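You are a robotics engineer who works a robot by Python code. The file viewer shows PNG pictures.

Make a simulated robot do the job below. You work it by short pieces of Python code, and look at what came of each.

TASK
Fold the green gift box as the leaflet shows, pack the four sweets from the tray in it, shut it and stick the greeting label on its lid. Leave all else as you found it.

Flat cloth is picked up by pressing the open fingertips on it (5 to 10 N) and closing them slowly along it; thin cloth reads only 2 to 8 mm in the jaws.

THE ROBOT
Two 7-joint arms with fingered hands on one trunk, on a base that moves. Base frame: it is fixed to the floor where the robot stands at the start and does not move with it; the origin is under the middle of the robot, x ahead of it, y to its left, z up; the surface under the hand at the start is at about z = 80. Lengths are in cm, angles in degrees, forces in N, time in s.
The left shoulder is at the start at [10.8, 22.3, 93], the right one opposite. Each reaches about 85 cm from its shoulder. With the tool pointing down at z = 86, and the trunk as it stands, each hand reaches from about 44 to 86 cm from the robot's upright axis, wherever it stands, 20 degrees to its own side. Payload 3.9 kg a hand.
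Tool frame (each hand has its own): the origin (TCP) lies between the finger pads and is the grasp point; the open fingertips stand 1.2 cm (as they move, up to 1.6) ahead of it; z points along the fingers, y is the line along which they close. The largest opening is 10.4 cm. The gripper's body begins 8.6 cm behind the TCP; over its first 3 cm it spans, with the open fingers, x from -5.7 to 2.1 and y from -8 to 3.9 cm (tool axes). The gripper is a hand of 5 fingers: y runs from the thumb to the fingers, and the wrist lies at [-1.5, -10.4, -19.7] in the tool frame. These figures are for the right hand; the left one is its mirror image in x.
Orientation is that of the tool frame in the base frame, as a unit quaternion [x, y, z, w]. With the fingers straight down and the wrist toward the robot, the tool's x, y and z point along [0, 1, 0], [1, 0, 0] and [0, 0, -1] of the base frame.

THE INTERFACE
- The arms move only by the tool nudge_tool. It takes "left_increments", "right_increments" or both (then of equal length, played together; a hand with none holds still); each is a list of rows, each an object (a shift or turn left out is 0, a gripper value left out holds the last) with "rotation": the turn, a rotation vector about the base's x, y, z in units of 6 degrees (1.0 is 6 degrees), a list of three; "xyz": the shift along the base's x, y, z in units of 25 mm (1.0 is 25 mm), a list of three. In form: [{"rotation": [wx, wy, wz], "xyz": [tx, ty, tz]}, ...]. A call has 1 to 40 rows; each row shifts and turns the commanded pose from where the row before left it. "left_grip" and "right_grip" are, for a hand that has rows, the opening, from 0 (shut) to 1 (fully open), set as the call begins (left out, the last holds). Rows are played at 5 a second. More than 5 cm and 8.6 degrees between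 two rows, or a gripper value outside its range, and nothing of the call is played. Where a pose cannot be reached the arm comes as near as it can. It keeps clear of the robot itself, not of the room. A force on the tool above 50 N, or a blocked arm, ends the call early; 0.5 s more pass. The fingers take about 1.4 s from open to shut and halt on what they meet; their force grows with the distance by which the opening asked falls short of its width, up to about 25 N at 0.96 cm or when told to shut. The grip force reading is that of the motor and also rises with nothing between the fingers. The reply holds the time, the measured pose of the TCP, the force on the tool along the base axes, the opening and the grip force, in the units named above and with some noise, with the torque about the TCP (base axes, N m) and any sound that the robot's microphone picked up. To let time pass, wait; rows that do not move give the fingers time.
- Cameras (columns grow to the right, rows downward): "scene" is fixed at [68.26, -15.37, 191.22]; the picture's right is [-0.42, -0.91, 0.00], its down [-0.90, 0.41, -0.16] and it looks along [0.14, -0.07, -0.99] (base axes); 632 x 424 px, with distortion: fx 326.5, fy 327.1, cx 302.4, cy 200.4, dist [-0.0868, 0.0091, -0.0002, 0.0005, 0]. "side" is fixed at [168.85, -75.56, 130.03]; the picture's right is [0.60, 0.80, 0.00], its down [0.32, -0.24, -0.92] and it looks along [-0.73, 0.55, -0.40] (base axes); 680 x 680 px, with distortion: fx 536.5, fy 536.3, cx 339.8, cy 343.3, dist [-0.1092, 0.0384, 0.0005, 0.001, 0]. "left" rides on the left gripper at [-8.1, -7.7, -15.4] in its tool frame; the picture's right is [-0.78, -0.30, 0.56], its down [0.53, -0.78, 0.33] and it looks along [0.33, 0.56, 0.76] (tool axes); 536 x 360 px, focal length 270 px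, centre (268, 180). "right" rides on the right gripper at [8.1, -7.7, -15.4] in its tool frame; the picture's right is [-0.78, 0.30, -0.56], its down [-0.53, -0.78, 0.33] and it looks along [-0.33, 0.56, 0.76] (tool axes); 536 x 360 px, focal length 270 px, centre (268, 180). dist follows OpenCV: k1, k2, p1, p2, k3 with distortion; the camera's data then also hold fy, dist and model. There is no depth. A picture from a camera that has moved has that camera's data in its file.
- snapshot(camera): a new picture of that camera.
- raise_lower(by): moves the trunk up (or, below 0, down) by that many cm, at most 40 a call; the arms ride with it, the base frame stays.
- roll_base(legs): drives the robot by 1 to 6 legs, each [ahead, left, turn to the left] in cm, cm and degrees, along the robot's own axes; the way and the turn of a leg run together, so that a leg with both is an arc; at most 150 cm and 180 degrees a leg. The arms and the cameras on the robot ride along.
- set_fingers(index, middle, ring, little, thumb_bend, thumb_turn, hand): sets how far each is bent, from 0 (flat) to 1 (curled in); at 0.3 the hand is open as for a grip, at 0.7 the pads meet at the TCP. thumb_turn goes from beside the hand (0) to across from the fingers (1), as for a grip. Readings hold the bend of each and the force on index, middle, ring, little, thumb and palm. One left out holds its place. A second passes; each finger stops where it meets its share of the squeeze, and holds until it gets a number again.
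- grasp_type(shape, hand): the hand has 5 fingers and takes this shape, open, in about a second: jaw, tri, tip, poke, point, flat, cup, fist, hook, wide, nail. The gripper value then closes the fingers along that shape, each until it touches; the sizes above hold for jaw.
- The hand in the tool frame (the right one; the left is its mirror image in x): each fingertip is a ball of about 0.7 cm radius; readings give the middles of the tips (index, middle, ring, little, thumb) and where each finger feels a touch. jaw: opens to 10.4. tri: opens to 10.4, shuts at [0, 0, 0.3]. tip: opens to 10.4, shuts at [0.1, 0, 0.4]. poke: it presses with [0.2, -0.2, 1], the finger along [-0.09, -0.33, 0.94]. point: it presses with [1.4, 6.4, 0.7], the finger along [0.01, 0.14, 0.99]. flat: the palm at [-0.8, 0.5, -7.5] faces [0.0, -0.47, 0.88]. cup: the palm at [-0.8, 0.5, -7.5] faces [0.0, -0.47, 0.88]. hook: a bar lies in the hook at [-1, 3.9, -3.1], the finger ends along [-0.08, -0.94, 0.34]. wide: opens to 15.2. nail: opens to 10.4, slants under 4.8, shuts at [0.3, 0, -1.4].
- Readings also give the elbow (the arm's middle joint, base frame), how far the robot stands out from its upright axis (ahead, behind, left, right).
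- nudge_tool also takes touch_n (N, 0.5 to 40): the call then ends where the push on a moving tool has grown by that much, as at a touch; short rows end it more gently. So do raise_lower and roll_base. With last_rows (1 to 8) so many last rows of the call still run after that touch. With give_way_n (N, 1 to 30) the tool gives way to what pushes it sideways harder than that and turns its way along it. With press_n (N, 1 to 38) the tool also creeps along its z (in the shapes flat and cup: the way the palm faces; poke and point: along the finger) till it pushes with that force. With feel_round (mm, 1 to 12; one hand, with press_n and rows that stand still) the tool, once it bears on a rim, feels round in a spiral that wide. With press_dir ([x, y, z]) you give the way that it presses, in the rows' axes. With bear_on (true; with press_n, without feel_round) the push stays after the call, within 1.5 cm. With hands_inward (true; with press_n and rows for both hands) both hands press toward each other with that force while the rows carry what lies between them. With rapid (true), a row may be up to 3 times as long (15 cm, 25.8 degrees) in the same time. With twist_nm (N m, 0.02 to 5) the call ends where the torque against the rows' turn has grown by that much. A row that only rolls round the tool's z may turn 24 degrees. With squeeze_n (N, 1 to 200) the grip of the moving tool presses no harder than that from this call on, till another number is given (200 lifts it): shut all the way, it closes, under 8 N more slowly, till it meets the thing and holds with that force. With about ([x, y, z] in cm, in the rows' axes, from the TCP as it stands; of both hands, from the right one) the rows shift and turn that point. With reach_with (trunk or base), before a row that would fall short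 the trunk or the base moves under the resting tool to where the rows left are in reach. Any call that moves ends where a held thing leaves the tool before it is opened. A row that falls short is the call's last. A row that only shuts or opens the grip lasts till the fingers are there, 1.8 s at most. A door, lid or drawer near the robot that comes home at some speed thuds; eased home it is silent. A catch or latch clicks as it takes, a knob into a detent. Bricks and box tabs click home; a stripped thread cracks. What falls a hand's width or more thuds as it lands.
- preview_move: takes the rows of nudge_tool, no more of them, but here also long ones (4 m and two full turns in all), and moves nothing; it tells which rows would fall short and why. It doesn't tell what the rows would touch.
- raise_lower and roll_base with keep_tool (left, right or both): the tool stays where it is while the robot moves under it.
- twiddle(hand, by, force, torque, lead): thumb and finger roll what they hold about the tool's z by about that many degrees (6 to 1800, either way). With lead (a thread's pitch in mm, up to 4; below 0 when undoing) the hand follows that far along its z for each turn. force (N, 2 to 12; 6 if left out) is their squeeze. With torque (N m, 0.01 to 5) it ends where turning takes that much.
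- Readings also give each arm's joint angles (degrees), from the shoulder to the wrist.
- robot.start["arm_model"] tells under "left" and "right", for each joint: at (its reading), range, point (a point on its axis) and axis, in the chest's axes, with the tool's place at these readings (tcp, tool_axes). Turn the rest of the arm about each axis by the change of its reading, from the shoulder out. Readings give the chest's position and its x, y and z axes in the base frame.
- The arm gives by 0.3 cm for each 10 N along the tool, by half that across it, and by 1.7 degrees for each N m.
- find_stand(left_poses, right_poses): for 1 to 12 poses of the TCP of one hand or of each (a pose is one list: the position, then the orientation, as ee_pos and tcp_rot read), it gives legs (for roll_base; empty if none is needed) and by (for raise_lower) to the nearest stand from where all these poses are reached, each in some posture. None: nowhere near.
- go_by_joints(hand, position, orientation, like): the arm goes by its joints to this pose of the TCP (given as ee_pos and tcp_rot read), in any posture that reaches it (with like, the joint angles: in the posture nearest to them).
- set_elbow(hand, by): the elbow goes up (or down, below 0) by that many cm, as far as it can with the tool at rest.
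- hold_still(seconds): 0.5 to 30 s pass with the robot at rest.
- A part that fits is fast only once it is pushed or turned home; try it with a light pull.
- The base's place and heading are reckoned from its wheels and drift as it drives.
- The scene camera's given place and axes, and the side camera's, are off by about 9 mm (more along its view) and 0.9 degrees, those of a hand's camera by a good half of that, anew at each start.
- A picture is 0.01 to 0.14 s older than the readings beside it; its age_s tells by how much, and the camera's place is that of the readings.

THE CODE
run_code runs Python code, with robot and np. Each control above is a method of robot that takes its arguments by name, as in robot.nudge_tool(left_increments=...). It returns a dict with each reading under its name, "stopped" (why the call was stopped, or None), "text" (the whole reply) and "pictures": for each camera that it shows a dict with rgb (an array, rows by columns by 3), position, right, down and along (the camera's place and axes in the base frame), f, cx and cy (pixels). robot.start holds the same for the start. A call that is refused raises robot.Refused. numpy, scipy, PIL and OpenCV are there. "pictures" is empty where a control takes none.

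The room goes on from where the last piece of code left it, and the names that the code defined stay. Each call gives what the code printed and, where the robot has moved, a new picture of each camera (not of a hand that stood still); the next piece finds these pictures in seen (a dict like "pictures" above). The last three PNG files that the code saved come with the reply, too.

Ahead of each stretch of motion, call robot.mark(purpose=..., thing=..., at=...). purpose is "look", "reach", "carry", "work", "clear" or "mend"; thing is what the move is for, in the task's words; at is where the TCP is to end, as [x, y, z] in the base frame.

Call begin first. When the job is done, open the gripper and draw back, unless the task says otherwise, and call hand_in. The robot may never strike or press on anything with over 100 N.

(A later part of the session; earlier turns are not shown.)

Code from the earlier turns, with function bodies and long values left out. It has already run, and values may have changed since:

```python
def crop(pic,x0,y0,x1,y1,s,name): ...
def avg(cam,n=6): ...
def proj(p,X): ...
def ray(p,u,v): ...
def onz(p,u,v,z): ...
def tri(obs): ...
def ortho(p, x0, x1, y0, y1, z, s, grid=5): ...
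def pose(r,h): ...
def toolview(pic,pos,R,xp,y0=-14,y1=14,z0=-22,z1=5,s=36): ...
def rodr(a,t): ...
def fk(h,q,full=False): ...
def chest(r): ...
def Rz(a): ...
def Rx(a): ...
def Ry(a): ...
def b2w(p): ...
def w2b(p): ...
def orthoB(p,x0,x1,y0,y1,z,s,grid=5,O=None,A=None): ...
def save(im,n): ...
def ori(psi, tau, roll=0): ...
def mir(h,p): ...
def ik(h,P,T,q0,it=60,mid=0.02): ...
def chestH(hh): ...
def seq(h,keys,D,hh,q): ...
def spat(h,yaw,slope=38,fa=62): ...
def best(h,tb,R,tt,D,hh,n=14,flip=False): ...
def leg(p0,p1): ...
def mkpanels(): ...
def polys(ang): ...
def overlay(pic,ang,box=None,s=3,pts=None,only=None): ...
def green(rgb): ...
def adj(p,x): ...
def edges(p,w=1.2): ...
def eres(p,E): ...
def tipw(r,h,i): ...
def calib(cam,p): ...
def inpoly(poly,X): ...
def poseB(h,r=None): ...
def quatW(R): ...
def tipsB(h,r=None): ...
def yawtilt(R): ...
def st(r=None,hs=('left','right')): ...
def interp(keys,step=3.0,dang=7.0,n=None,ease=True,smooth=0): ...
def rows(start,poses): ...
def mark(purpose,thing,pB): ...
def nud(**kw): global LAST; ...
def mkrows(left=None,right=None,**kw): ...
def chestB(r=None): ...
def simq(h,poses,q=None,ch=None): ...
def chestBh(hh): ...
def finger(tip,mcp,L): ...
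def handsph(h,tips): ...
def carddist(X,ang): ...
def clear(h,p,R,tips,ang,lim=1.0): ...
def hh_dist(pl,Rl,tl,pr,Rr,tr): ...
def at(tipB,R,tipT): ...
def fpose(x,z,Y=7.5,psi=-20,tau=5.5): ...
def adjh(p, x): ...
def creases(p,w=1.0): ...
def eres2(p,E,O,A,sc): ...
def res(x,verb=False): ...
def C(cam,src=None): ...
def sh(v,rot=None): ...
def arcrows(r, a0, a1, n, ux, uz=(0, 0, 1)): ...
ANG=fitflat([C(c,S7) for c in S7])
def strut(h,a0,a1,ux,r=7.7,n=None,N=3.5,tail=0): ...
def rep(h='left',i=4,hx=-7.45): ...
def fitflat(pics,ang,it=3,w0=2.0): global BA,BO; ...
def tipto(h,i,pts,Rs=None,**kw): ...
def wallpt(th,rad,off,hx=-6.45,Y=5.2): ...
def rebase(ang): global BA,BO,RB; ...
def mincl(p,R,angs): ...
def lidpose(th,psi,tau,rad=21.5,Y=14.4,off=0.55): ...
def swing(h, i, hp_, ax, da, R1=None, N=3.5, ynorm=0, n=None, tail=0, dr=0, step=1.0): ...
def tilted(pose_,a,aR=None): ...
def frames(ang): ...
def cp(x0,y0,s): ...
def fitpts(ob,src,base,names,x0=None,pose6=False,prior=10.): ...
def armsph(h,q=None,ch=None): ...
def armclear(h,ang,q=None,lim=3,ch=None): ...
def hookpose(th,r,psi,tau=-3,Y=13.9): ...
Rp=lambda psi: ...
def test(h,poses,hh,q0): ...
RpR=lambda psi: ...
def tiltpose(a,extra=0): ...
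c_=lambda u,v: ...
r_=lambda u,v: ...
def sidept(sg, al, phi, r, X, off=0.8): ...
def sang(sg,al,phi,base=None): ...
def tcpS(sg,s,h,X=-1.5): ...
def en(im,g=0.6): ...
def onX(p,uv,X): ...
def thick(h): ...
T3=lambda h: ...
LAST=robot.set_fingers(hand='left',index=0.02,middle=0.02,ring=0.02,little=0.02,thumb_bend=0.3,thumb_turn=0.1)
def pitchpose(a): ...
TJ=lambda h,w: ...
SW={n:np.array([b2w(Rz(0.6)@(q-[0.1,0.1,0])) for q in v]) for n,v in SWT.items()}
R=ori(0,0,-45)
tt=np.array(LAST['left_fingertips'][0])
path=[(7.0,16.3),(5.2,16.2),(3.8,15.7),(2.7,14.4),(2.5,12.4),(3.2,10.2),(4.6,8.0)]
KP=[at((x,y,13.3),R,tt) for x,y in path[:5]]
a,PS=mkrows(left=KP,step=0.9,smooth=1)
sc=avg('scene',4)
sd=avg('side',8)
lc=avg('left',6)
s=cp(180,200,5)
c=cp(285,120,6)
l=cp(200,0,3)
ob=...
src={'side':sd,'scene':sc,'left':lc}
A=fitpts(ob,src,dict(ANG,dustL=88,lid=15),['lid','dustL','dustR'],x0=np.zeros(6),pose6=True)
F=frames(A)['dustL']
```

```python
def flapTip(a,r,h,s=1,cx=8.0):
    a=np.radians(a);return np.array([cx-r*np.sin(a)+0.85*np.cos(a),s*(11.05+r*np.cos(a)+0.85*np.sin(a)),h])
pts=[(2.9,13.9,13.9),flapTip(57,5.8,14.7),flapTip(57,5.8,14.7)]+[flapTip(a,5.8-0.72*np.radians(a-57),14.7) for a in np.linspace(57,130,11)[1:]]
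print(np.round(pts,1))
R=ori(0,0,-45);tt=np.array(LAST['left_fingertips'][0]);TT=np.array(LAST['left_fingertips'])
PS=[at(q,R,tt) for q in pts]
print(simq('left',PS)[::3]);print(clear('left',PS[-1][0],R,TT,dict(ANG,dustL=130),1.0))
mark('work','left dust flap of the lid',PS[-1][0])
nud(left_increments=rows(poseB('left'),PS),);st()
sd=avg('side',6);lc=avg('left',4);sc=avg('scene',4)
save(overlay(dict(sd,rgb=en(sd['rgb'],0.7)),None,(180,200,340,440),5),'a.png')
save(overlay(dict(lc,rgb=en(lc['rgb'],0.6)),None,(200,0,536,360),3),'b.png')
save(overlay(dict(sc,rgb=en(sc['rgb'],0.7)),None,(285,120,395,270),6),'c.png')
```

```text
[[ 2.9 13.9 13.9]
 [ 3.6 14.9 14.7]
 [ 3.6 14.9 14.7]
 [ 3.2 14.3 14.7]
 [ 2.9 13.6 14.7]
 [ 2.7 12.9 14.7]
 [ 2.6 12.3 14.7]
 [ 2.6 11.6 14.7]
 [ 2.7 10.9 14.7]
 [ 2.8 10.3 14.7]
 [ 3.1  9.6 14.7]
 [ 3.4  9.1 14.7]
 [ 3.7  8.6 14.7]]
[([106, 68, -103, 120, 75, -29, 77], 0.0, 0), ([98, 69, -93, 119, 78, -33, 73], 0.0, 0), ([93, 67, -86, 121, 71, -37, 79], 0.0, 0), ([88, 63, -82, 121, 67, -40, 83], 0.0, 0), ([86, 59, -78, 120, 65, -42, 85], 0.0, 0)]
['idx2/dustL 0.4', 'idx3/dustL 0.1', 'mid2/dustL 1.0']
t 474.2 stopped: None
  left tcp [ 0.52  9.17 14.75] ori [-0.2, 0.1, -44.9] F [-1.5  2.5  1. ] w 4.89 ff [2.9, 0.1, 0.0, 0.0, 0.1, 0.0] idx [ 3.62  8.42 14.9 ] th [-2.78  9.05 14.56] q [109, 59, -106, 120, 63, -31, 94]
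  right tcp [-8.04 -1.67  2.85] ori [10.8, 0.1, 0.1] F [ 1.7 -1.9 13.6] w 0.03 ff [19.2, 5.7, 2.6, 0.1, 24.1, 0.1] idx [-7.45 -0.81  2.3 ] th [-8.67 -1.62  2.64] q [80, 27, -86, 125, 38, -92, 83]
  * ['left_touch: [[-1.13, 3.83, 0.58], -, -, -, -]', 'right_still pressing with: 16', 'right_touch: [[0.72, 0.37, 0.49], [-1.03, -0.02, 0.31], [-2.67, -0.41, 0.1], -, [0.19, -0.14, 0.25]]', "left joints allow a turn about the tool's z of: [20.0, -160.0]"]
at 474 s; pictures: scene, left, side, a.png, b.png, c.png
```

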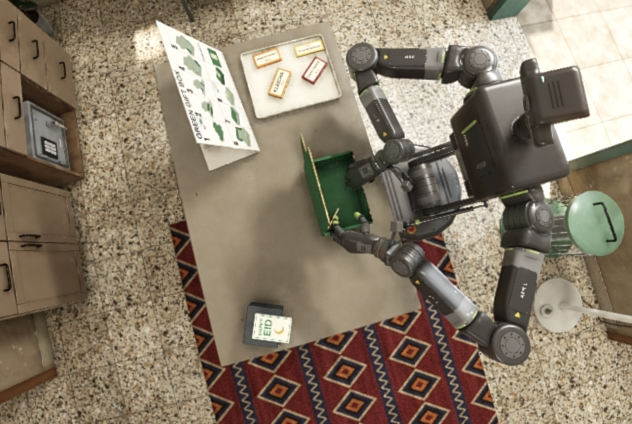

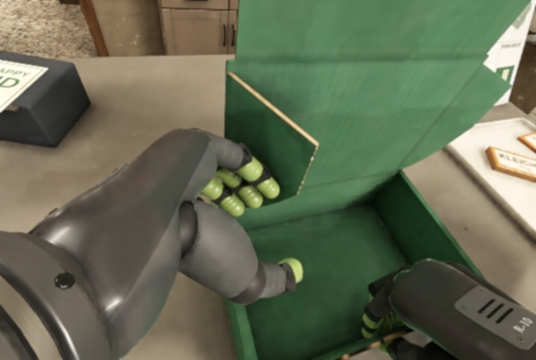

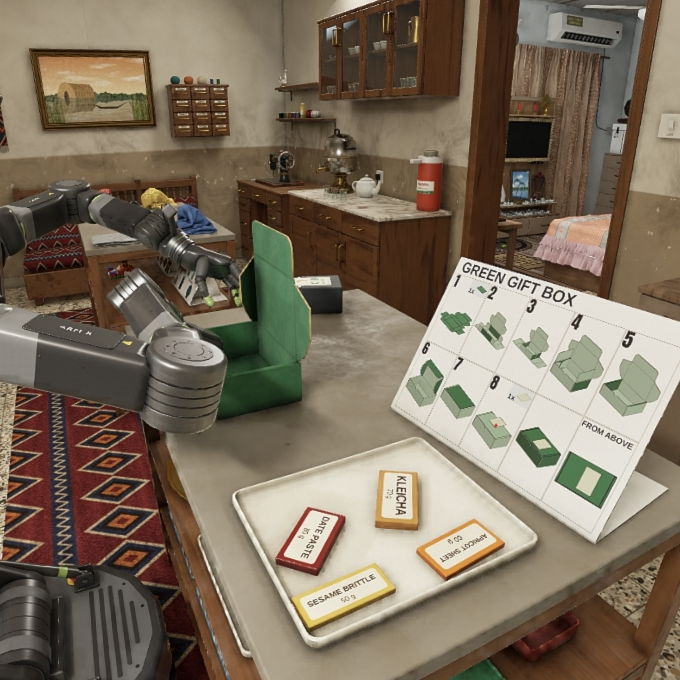

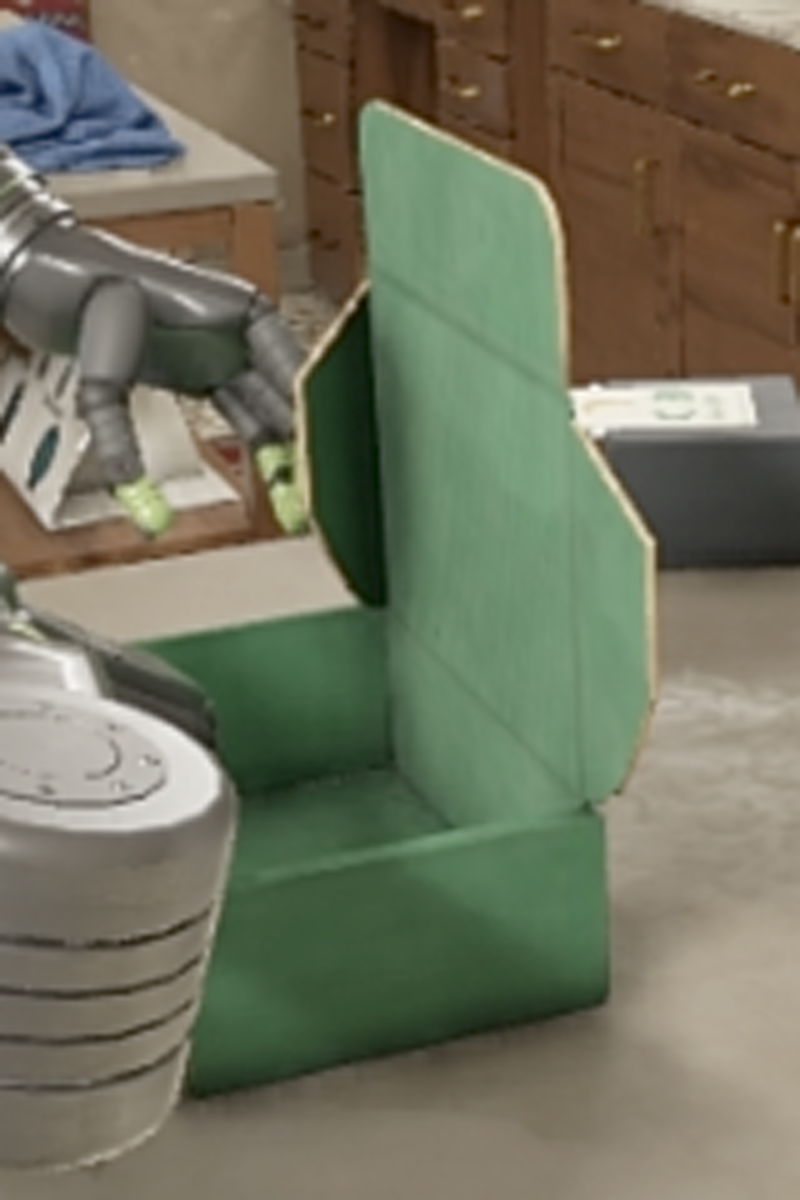

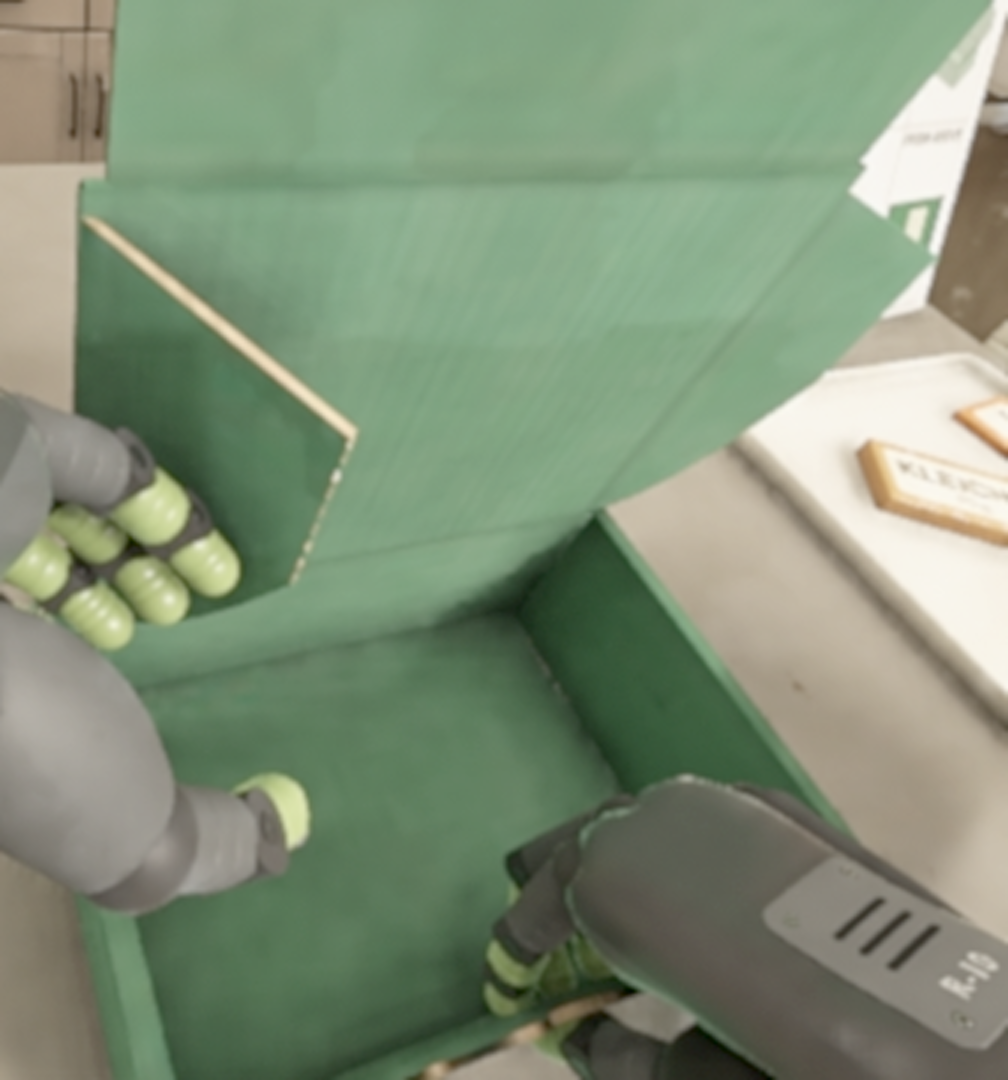

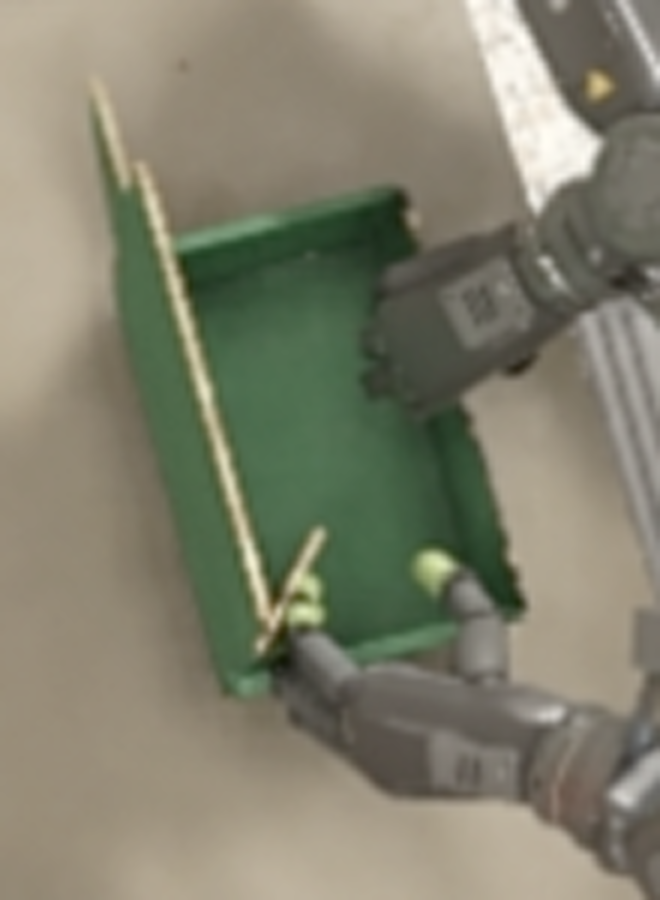

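```python
ob=[('side','base',(7.8,-12.05),s(606,998)),('side','base',(-7.8,-12.05),s(193,1096)),('side','base',(7.75,11.35),s(392,762)),
('side','dustR',(27.75,-17.85),s(651,545)),('side','dustR',(22.3,-17.85),s(652,697)),('side','lid',(30.8,-11.05),s(572,405)),('side','dustL',(27.75,17.85),s(299,378)),('side','sideR',(7.75,-19.85),s(602,812)),
('scene','sideL',(-7.75,19.85),c(524,613)),('scene','sideR',(-7.75,-19.85),c(400,186)),('scene','dustR',(27.75,-17.85),c(96,80)),('scene','dustL',(27.75,17.85),c(322,531)),('scene','dustL',(30.1,11.05),c(260,650)),
('left','lid',(30.8,11.05),l(83,182)),('left','lid',(30.8,-11.05),l(865,168)),('left','dustR',(27.75,-17.85),l(935,260)),('left','dustL',(27.75,17.85),l(354,432)),('left','dustL',(22.3,17.85),l(295,582)),('left','base',(7.75,-11.35),l(518,608)),('left','back',(15.55,-11.8),l(602,507))]
src={'side':sd,'scene':sc,'left':lc}
A=fitpts(ob,src,dict(ANG,dustL=130,lid=3),['lid','dustL','dustR'],x0=np.zeros(6),pose6=True)
F=frames(A)['dustL'];print(F[0].T@(tipsB('left')[0]-F[1]))
```

```text
rms 1.04 {'lid': np.float64(1.4), 'dustL': np.float64(134.8), 'dustR': np.float64(2.1)} [-0.2 -0.3  0.3 -0.  -0.8  0.1]
[22.23344031 15.61045904 -1.05733102]
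at 474 s; pictures: none, as the robot has not moved
```

```python
R=ori(0,0,-45);tt=np.array(LAST['left_fingertips'][0])
kl=[at((2.6,10.6,14.8),R,tt),at((1.9,13.5,15.0),R,tt),(np.array([-2.5,20,16.]),ori(-12,0,-32)),(np.array([-3,28,17.]),ori(-25,0,-15))]
a,PS=mkrows(left=kl,step=2.2,smooth=1)
print(simq('left',PS['left'])[::2])
mark('clear','left dust flap of the lid',kl[-1][0])
nud(**a);st()
sd=avg('side',6);sc=avg('scene',6)
save(overlay(dict(sd,rgb=en(sd['rgb'],0.7)),None,(180,200,340,440),5),'a.png')
save(overlay(dict(sc,rgb=en(sc['rgb'],0.7)),None,(285,120,395,270),6),'c.png')
```

```text
[([106, 62, -102, 121, 66, -33, 90], 0.0, 0), ([102, 69, -96, 122, 75, -34, 78], 0.0, 0), ([102, 72, -91, 118, 93, -43, 50], 0.0, 0), ([101, 74, -85, 114, 99, -53, 33], 0.0, 0), ([100, 76, -80, 111, 101, -61, 19], 0.0, 0)]
t 477.4 stopped: None
  left tcp [-3.01 28.03 16.97] ori [-24.9, -0.1, -15.0] F [-0.  -0.5 -0.4] w 5.02 ff [0.1, 0.1, 0.0, 0.0, 0.0, 0.0] idx [-0.35 25.96 16.68] th [-6.01 29.4  16.74] q [121, 76, -104, 110, 105, -57, 13]
  right tcp [-8.24 -1.77  2.78] ori [10.8, 0.1, 0.1] F [-0.8 -2.7 16. ] w 0.03 ff [17.7, 5.7, 2.3, 0.0, 25.8, 0.0] idx [-7.69 -0.97  2.35] th [-8.87 -1.72  2.57] q [80, 27, -86, 125, 38, -92, 83]
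  * ['right_still pressing with: 16', 'right_touch: [[0.72, 0.28, 0.51], [-0.99, -0.11, 0.19], [-2.74, -0.29, -0.11], -, [0.22, -0.19, 0.22]]', "left joints allow a turn about the tool's z of: [160.0, -180.0]"]
at 477 s; pictures: scene, left, side, a.png, c.png
```

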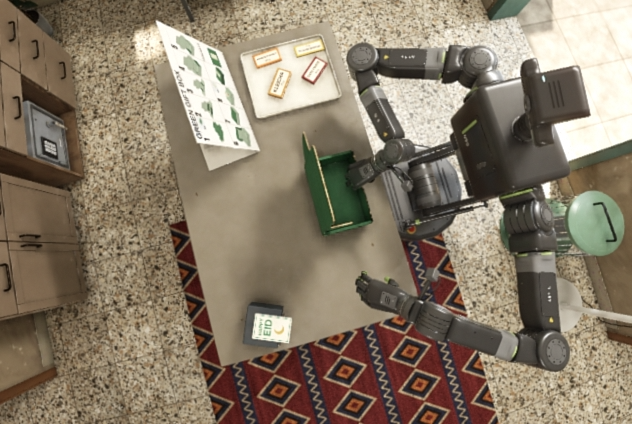

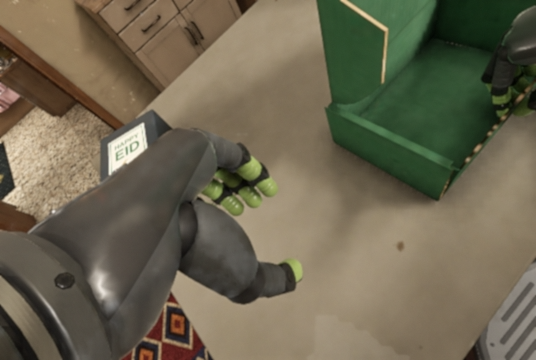

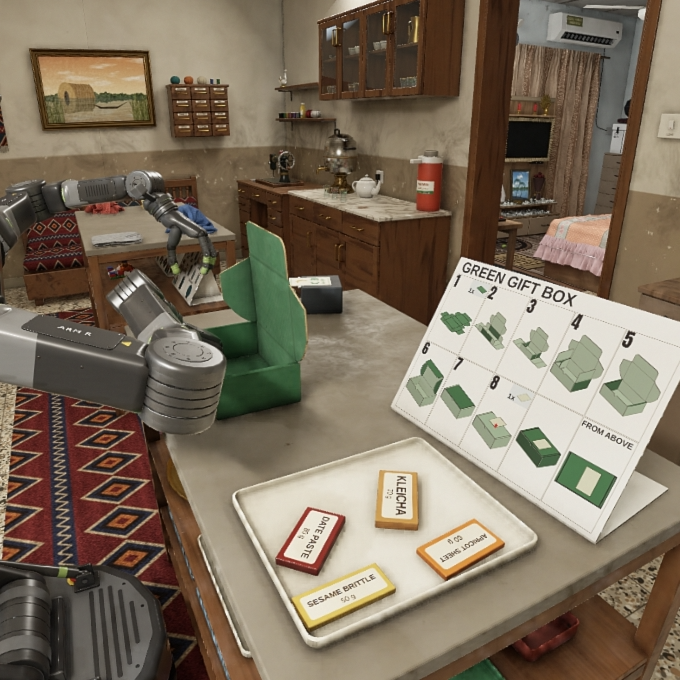

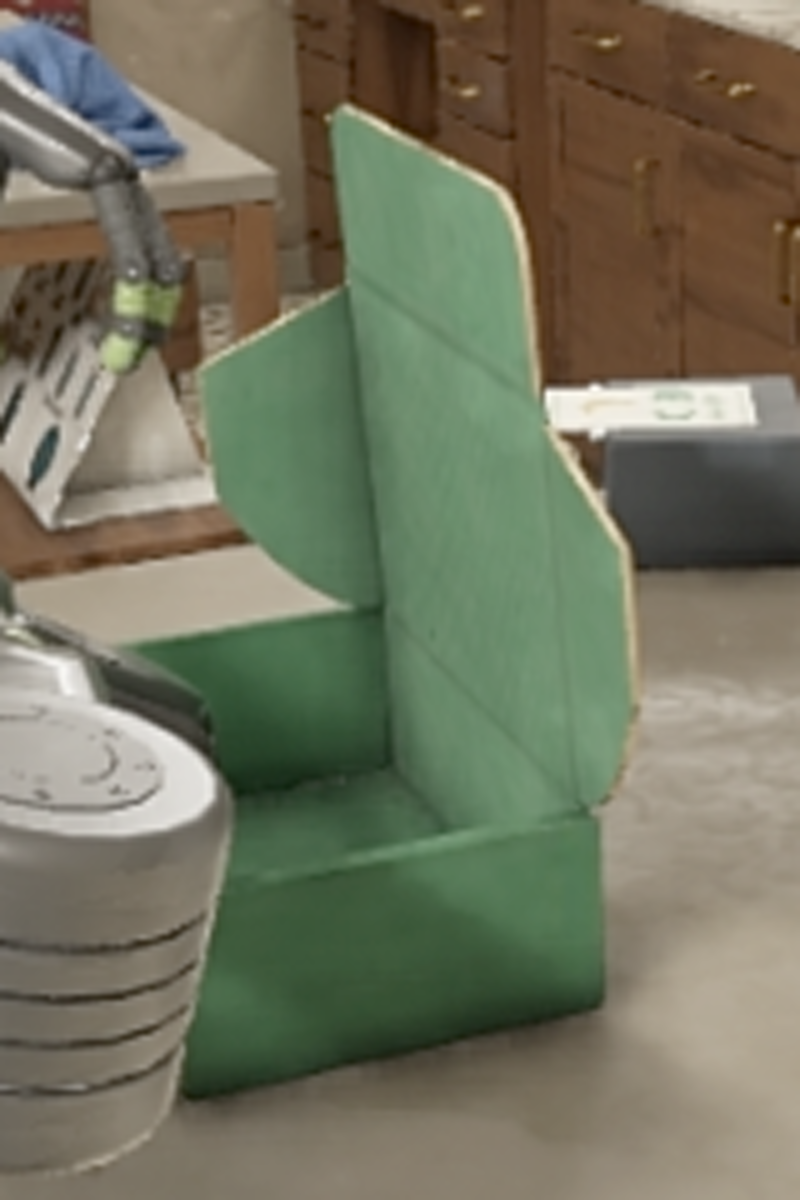

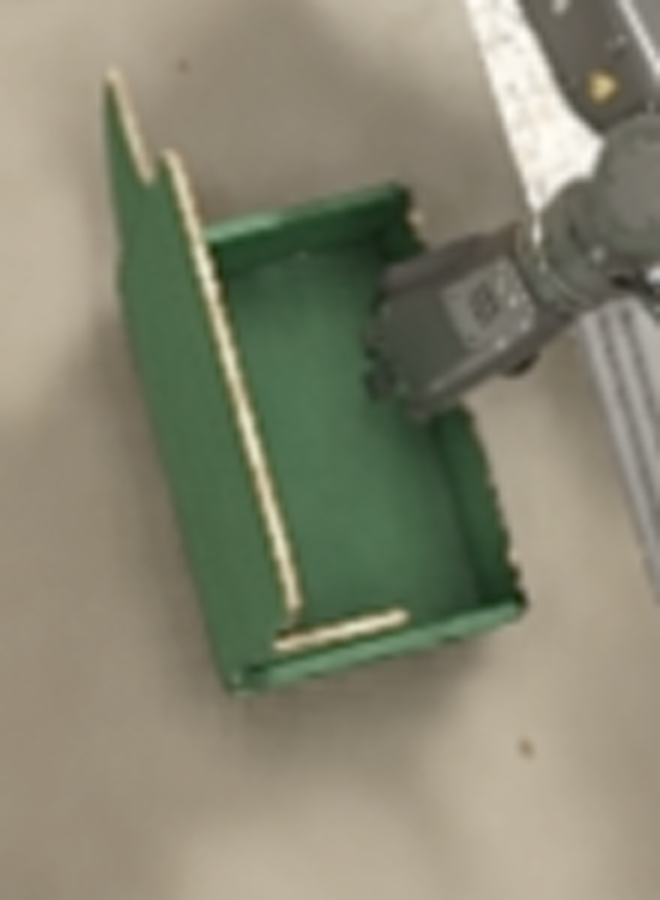

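```python
lc=avg('left',6)
save(overlay(dict(lc,rgb=en(lc['rgb'],0.6)),None,(300,0,536,220),4),'b.png')
ob=[('side','base',(7.8,-12.05),s(602,1003)),('side','base',(-7.8,-12.05),s(188,1098)),('side','base',(7.75,11.35),s(389,764)),
('side','dustR',(27.75,-17.85),s(626,550)),('side','dustR',(22.3,-17.85),s(635,703)),('side','lid',(30.8,-11.05),s(543,410)),('side','dustL',(27.75,17.85),s(202,372)),('side','dustL',(22.3,17.85),s(218,500)),('side','sideR',(7.75,-19.85),s(597,816)),
('scene','sideL',(-7.75,19.85),c(526,610)),('scene','sideR',(-7.75,-19.85),c(402,183)),('scene','dustR',(27.75,-17.85),c(112,70)),('scene','dustL',(27.75,17.85),c(406,616)),('scene','dustL',(30.1,11.05),c(277,646)),
('left','dustL',(27.75,17.85),(386.5,28.5)),('left','dustL',(22.3,17.85),(383.5,82)),('left','base',(-7.8,12.05),(438,199))]
src={'side':sd,'scene':sc,'left':lc}
A=fitpts(ob,src,dict(ANG,dustL=92,lid=3),['dx','dy','yaw','lid','dustL','dustR'])
save(overlay(C('left',src),A,(300,0,536,220),4),'a.png')
```

```text
rms 0.63 {'dx': np.float64(-0.4), 'dy': np.float64(-0.2), 'yaw': np.float64(0.4), 'lid': np.float64(6.0), 'dustL': np.float64(91.7), 'dustR': np.float64(2.9)} []
at 477 s; pictures: b.png, a.png
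```

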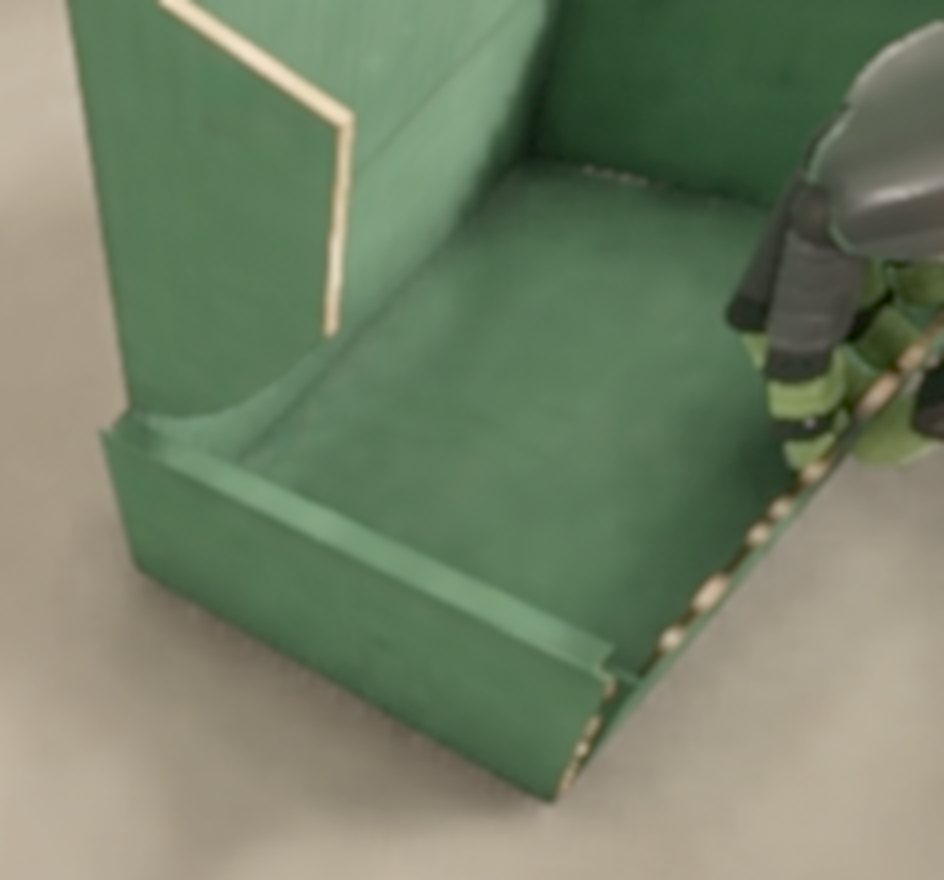

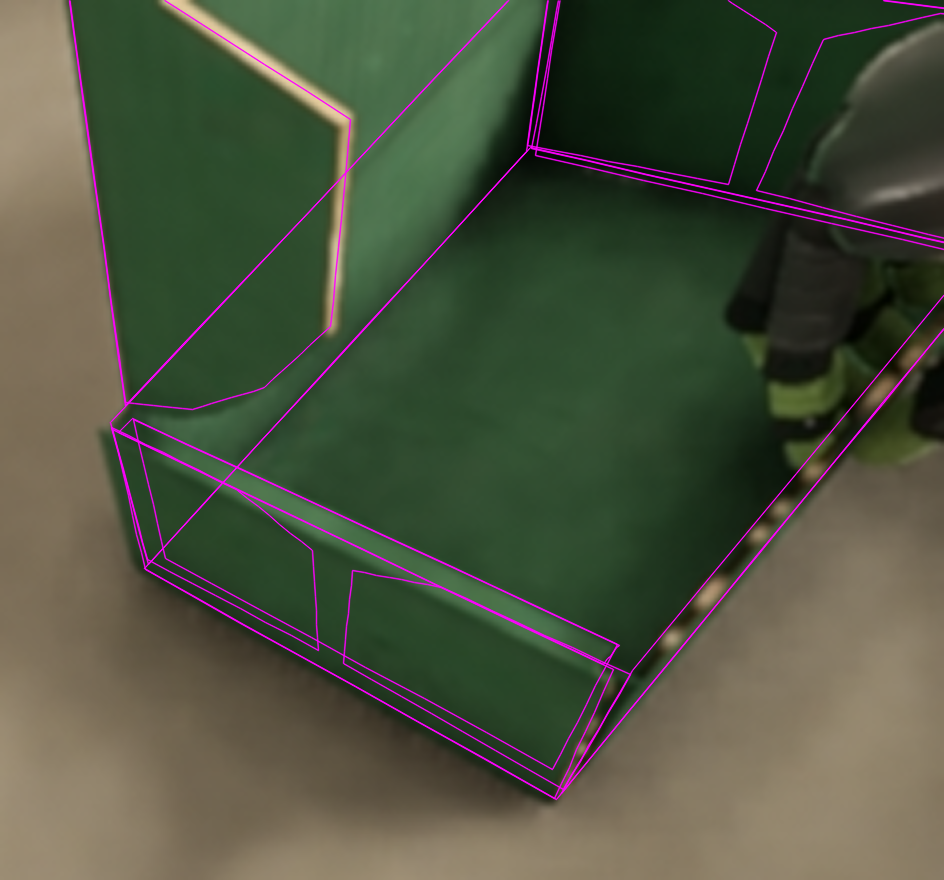

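```python
ANG.update({k:A[k] for k in ['dx','dy','yaw','lid','dustL','dustR']});rebase(ANG)
def sweet(n):
    q=np.array([w2b(x) for x in SW[n]]);e=[q[(i+1)%4]-q[i] for i in range(4)];L=[np.linalg.norm(v) for v in e]
    i=0 if L[0]>L[1] else 1;d=e[i]-e[i+2];a=np.degrees(np.arctan2(d[1],d[0]));a=(a+45)%180-45
    return q.mean(0),a,(L[i]+L[i+2])/2,(L[1-i]+L[3-i])/2
for n in SW: print(n,[np.round(v,1) for v in sweet(n)])
cK,aK,_,_=sweet('kleicha')
p0,R0=poseB('right')
kr=[(np.array([p0[0],p0[1],p0[2]+1]),R0),(np.array([p0[0]+.3,p0[1]-.5,10.3]),ori(8,0,0)),(np.array([-6,-14,12.]),ori(-2,0,0)),(np.array([0,-32,11.5]),ori(-20,0,-2)),(np.array([cK[0],cK[1],6.5]),ori(aK-90,0,-3))]
a,PS=mkrows(right=kr,step=3.6,smooth=1)
def chk(h,PS,tips,ang=None,lim=1.0,every=1,q=None):
    ang=ang or ANG;qs=simq(h,PS,q)
    for i,((p,R),qq) in enumerate(zip(PS,qs)):
        c1=clear(h,p,R,tips,ang,lim);c2=armclear(h,ang,qq[0],2)
        if c1 or c2 or qq[1]>0.2 or i%every==0 or i==len(PS)-1: print(i,np.round(p,1),qq,c1,c2)
    return qs[-1][0]
q=chk('right',PS['right'],TJ('right',7.5),every=4)
k2=[kr[-1],(np.array([cK[0],cK[1],1.5]),kr[-1][1]),(np.array([cK[0]-1,cK[1]+1,7]),ori(-25,0,-3)),(np.array([-3,-28,12]),ori(20,0,-3)),(np.array([-4,-10,13]),ori(65,0,-3)),(np.array([-0.8,2.5,12]),ori(90,0,-3)),(np.array([0,3.5,8]),ori(90,0,-3)),(np.array([0,4.0,1.5]),ori(90,0,-3))]
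q=chk('right',interp(k2,step=3.6,dang=8,smooth=1),TJ('right',5.5),every=4,q=q)
```

```text
kleicha [array([  8.4, -45. ,   1.8]), np.float64(56.3), np.float64(10.8), np.float64(5.5)]
date [array([ -5.2, -46.7,   1.7]), np.float64(43.3), np.float64(9.8), np.float64(5.3)]
apricot [array([ 10.5, -56.2,   1.4]), np.float64(5.5), np.float64(9.7), np.float64(5.3)]
sesame [array([ -5.6, -56.1,   1.4]), np.float64(1.9), np.float64(10.8), np.float64(4.3)]
0 [-7.7 -1.6  4.9] ([84, 27, -85, 126, 43, -93, 84], 0.0, 0) [] []
4 [-6.5 -9.8 11.4] ([100, 41, -87, 131, 58, -90, 87], 0.0, 0) [] []
8 [ -3.  -23.   11.8] ([102, 59, -89, 127, 59, -85, 78], 0.0, 0) [] []
12 [  2.2 -35.4  10.2] ([98, 67, -88, 111, 56, -80, 68], 0.0, 0) [] []
16 [  8.4 -45.    6.5] ([91, 63, -85, 88, 54, -73, 62], 0.0, 0) [] []
0 [  8.4 -45.    4.4] ([88, 62, -85, 87, 52, -71, 63], 0.0, 0) [] []
4 [  4.7 -39.7   8.3] ([88, 69, -79, 102, 59, -69, 48], 0.0, 0) [] []
8 [ -2.3 -28.4  11.7] ([89, 73, -74, 120, 72, -66, 29], 0.0, 0) [] []
12 [ -3.7 -15.9  12.7] ([89, 58, -73, 119, 83, -65, 9], 0.0, 0) [] []
16 [-2.1 -2.6 12.4] ([89, 34, -73, 102, 93, -67, -16], 0.0, 0) [] []
20 [0.  3.8 3.7] ([81, 22, -76, 88, 91, -64, -32], 0.0, 0) [] []
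21 [0.  4.  1.5] ([79, 21, -76, 87, 89, -62, -33], 0.0, 0) ['idx3/base 0.1', 'mid3/base 0.2', 'ring3/base 0.7', 'th3/base 0.2', 'idx3/table 0.4', 'mid3/table 0.4', 'ring3/table 0.9', 'th3/table 0.5'] []
at 477 s; pictures: none, as the robot has not moved
```

```python
mark('reach','Kleicha sweet on the tray',kr[-1][0])
nud(right_increments=[{}]+a['right_increments'],right_grip=7.6/15.2);st()
rc=avg('right',6);sc=avg('scene',4);sd=avg('side',4)
print(np.round(LAST['right_fingertips'],2))
save(overlay(C('right',{'right':rc}),None,None,2,pts=np.vstack(list(SW.values()))),'a.png')
save(overlay(C('scene',{'scene':dict(sc,rgb=en(sc['rgb'],0.7))}),ANG,(285,120,395,270),6),'c.png')
```

```text
t 483.1 stopped: None
  left tcp [-2.15 28.02 16.97] ori [-25.3, -0.2, -14.9] F [-0.4  0.3  0.6] w 5.02 ff [0.0, 0.1, 0.0, 0.1, 0.0, 0.0] idx [ 0.49 25.94 16.67] th [-5.14 29.42 16.75] q [120, 76, -105, 110, 105, -57, 13]
  right tcp [  8.03 -45.02   5.82] ori [-33.7, -0.7, -3.0] F [ 0.3  0.4 -0.1] w 7.62 ff [0.0, 0.1, 0.0, 0.0, 0.0, 0.1] idx [ 12.1  -47.02   5.35] th [  4.2  -42.42   5.62] q [80, 62, -73, 88, 50, -75, 60]
  * ["right joints allow a turn about the tool's z of: [100.0, -110.0]"]
[[ 0.62  4.5   0.38]
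 [-1.03  4.5   0.38]
 [-2.73  4.53  0.01]
 [-4.33  4.69 -1.5 ]
 [ 0.05 -4.62  0.26]]
at 483 s; pictures: scene, right, side, a.png, c.png
```

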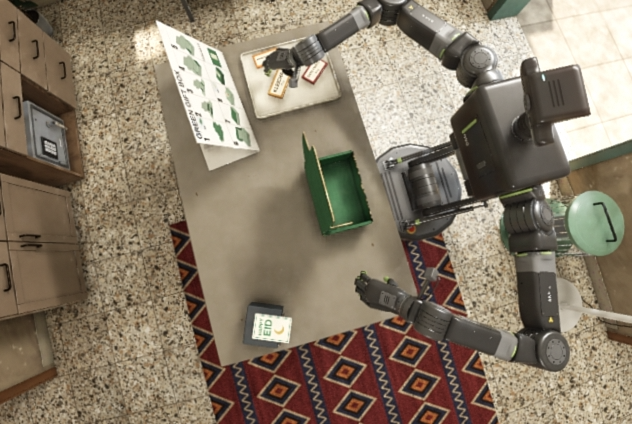

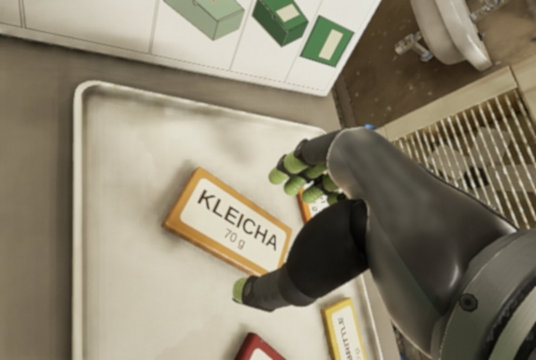

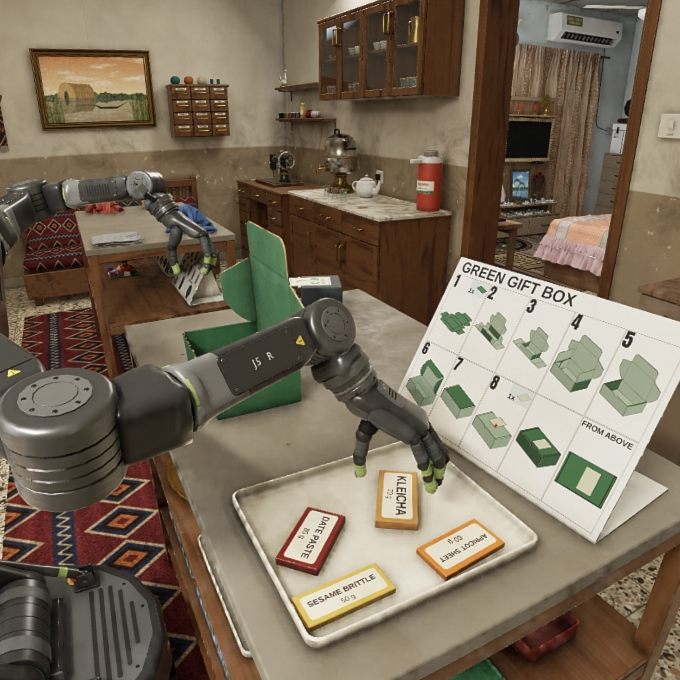

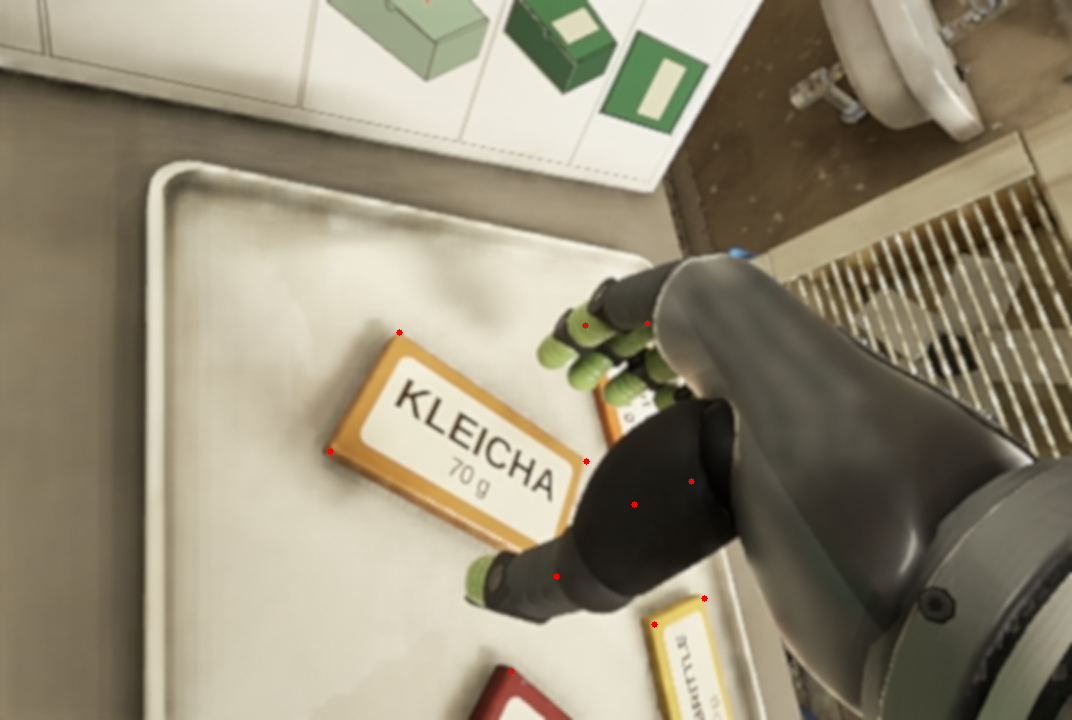

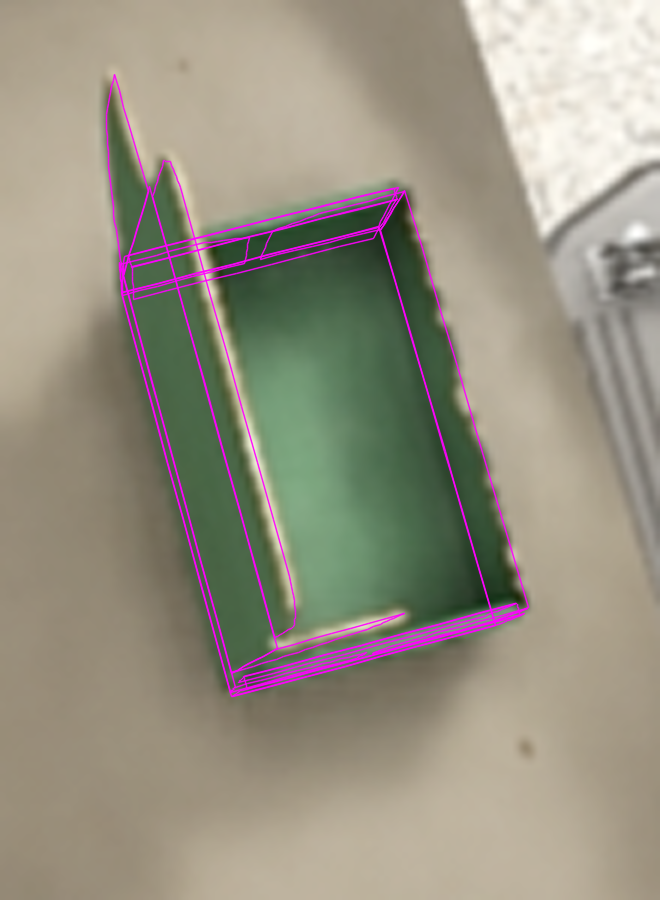

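```python
RK=ori(aK-90,0,-3)
def down(h,xy,R,zs,touch=2.5,back=0.15,**kw):
    p0,R0=poseB(h);PS=[(np.array([xy[0],xy[1],z]),R) for z in zs]
    r=rows((p0,R0),PS)+[{'xyz':[0,0,back/2.5]}]
    return nud(**{h+'_increments':r},touch_n=touch,last_rows=1,**kw)
mark('reach','Kleicha sweet on the tray',[cK[0],cK[1],1.6])
down('right',cK[:2]+[0.05,-0.1],RK,[4.2,2.6,2.1,1.9,1.7,1.5,1.3,1.1],back=0.25)
st(hs=('right',))
```

```text
t 487.4 stopped: None
  right tcp [  8.67 -44.92   1.75] ori [-33.8, 0.1, -2.9] F [-1.3 -0.3 -0.2] w 7.63 ff [0.1, 0.0, 0.0, 0.1, 0.1, 0.0] idx [ 12.74 -46.92   1.35] th [  4.85 -42.32   1.48] q [76, 61, -73, 87, 46, -71, 63]
  * ["right joints allow a turn about the tool's z of: [100.0, -110.0]", 'a touch in row 7; it went on from row 9']
at 487 s; pictures: scene, right, side
```

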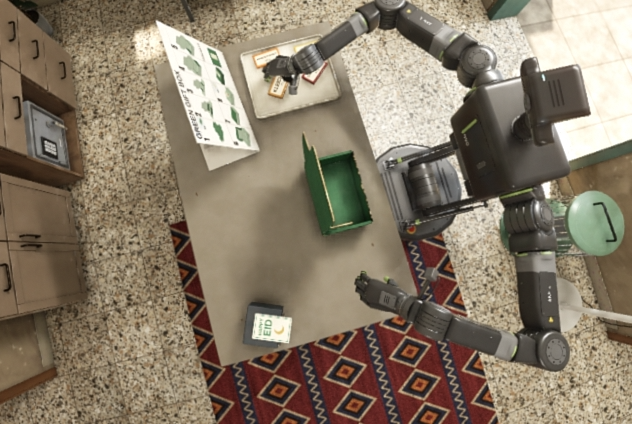

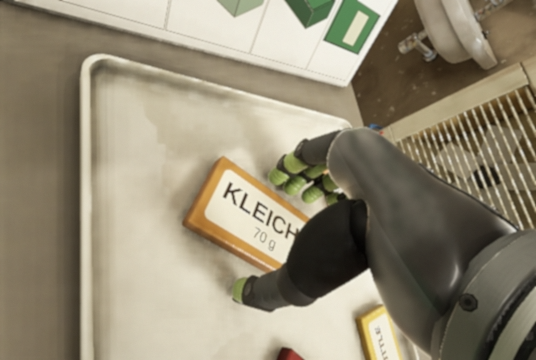

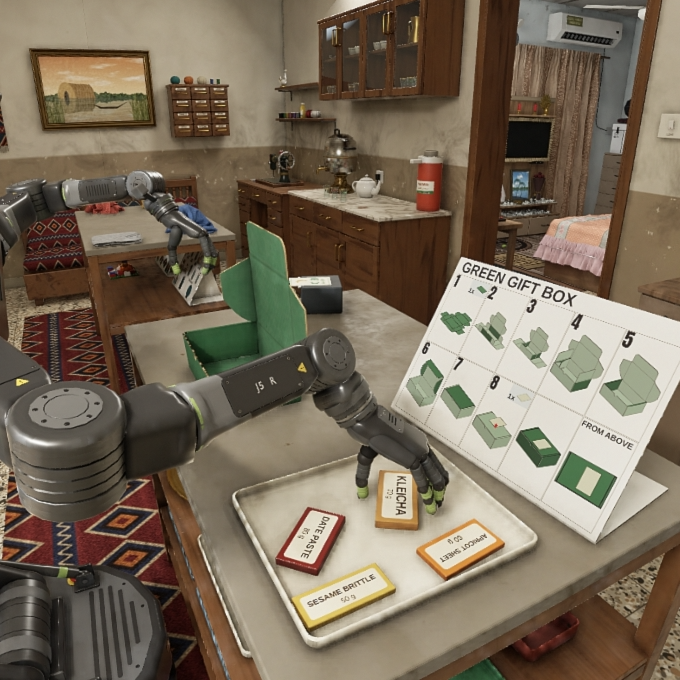

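```python
p0,R0=poseB('right')
nud(right_increments=rows((p0,R0),[(p0+[-0.15,0.05,-0.15],R0)]),right_grip=0,squeeze_n=8)
st(hs=('right',));print(np.round(LAST['right_fingertips'],2),LAST['right_gripper_force'] if 'right_gripper_force' in LAST else [k for k in LAST if 'right' in k])
```

```text
t 488.1 stopped: None
  right tcp [  8.65 -44.78   1.77] ori [-33.8, 0.1, -2.9] F [-1.1  0.2  0.9] w 6.22 ff [0.0, 0.1, 0.0, 0.0, 0.0, 0.1] idx [ 12.18 -46.52   1.25] th [  5.53 -42.71   1.39] q [76, 61, -73, 87, 46, -71, 63]
  * ["right joints allow a turn about the tool's z of: [100.0, -110.0]"]
[[ 0.54  3.9   0.5 ]
 [-1.12  3.77  0.46]
 [-2.88  3.95 -0.02]
 [-4.29  3.89 -1.25]
 [ 0.   -3.75  0.37]] ['right_ee_pos', 'right_tcp_rot', 'right_force', 'right_moment', 'right_gripper_width', 'right_finger_force', 'right_shape', 'right_bend', 'right_finger forces', 'right_fingertips', 'right_joint angles', 'right_elbow', "right joints allow a turn about the tool's z of"]
at 488 s; pictures: scene, right, side
```

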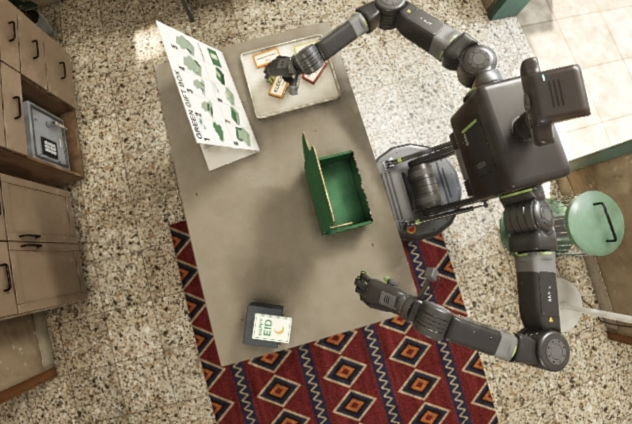

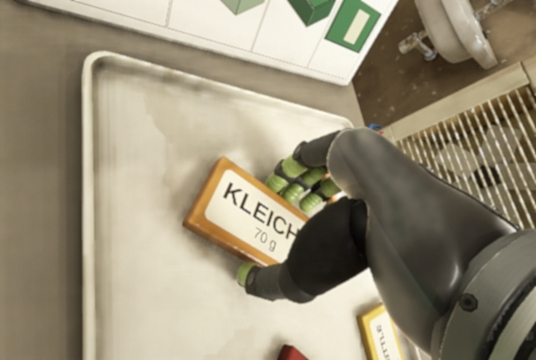

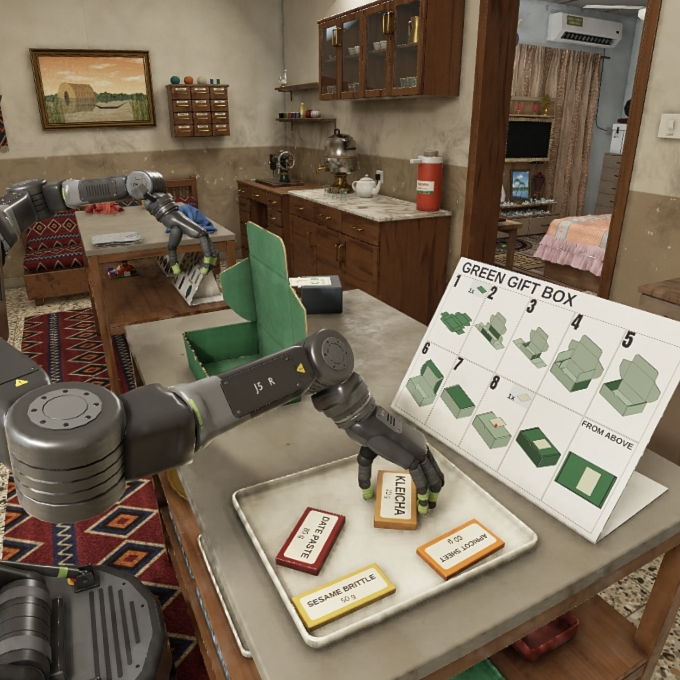

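```python
def rd(cam='right'):
    global LAST
    r=robot.snapshot(camera=cam)
    if 'right_ee_pos' in r: LAST=r
    return r
r=rd();print([k for k in r][:40]);st(hs=('right',));print(np.round(LAST['right_fingertips'],2))
```

```text
['stopped', 'text', 'taken', 'pictures']
t 488.1 stopped: None
  right tcp [  8.65 -44.78   1.77] ori [-33.8, 0.1, -2.9] F [-1.1  0.2  0.9] w 6.22 ff [0.0, 0.1, 0.0, 0.0, 0.0, 0.1] idx [ 12.18 -46.52   1.25] th [  5.53 -42.71   1.39] q [76, 61, -73, 87, 46, -71, 63]
  * ["right joints allow a turn about the tool's z of: [100.0, -110.0]"]
[[ 0.54  3.9   0.5 ]
 [-1.12  3.77  0.46]
 [-2.88  3.95 -0.02]
 [-4.29  3.89 -1.25]
 [ 0.   -3.75  0.37]]
at 488 s; pictures: none, as the robot has not moved
```

```python
nud(right_increments=[{}],right_grip=0,squeeze_n=8)
st(hs=('right',));print(np.round(LAST['right_fingertips'],2),LAST['right_finger_force'])
```

```text
t 489.1 stopped: None
  right tcp [  8.62 -44.77   1.78] ori [-33.8, 0.1, -2.9] F [-0.6  0.3  0.2] w 5.07 ff [2.8, 2.3, 1.5, 0.0, 7.0, 0.0] idx [ 11.72 -46.13   1.29] th [  5.69 -42.83   1.4 ] q [76, 61, -73, 87, 46, -71, 63]
  * ['left_mean force: [0.23, 0.04, 0.26]', 'right_mean force: [-0.03, -0.19, 0.17]', 'right_touch: [[0.66, 2.76, 0.42], [-1.14, 2.69, 0.41], [-2.85, 2.71, 0.15], -, [0.06, -2.88, 0.3]]', "right joints allow a turn about the tool's z of: [100.0, -110.0]"]
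[[ 0.62  3.33  0.46]
 [-1.16  3.28  0.37]
 [-2.74  3.18  0.09]
 [-4.23  2.96 -1.24]
 [ 0.   -3.52  0.38]] 8.1
at 489 s; pictures: scene, right, side
```

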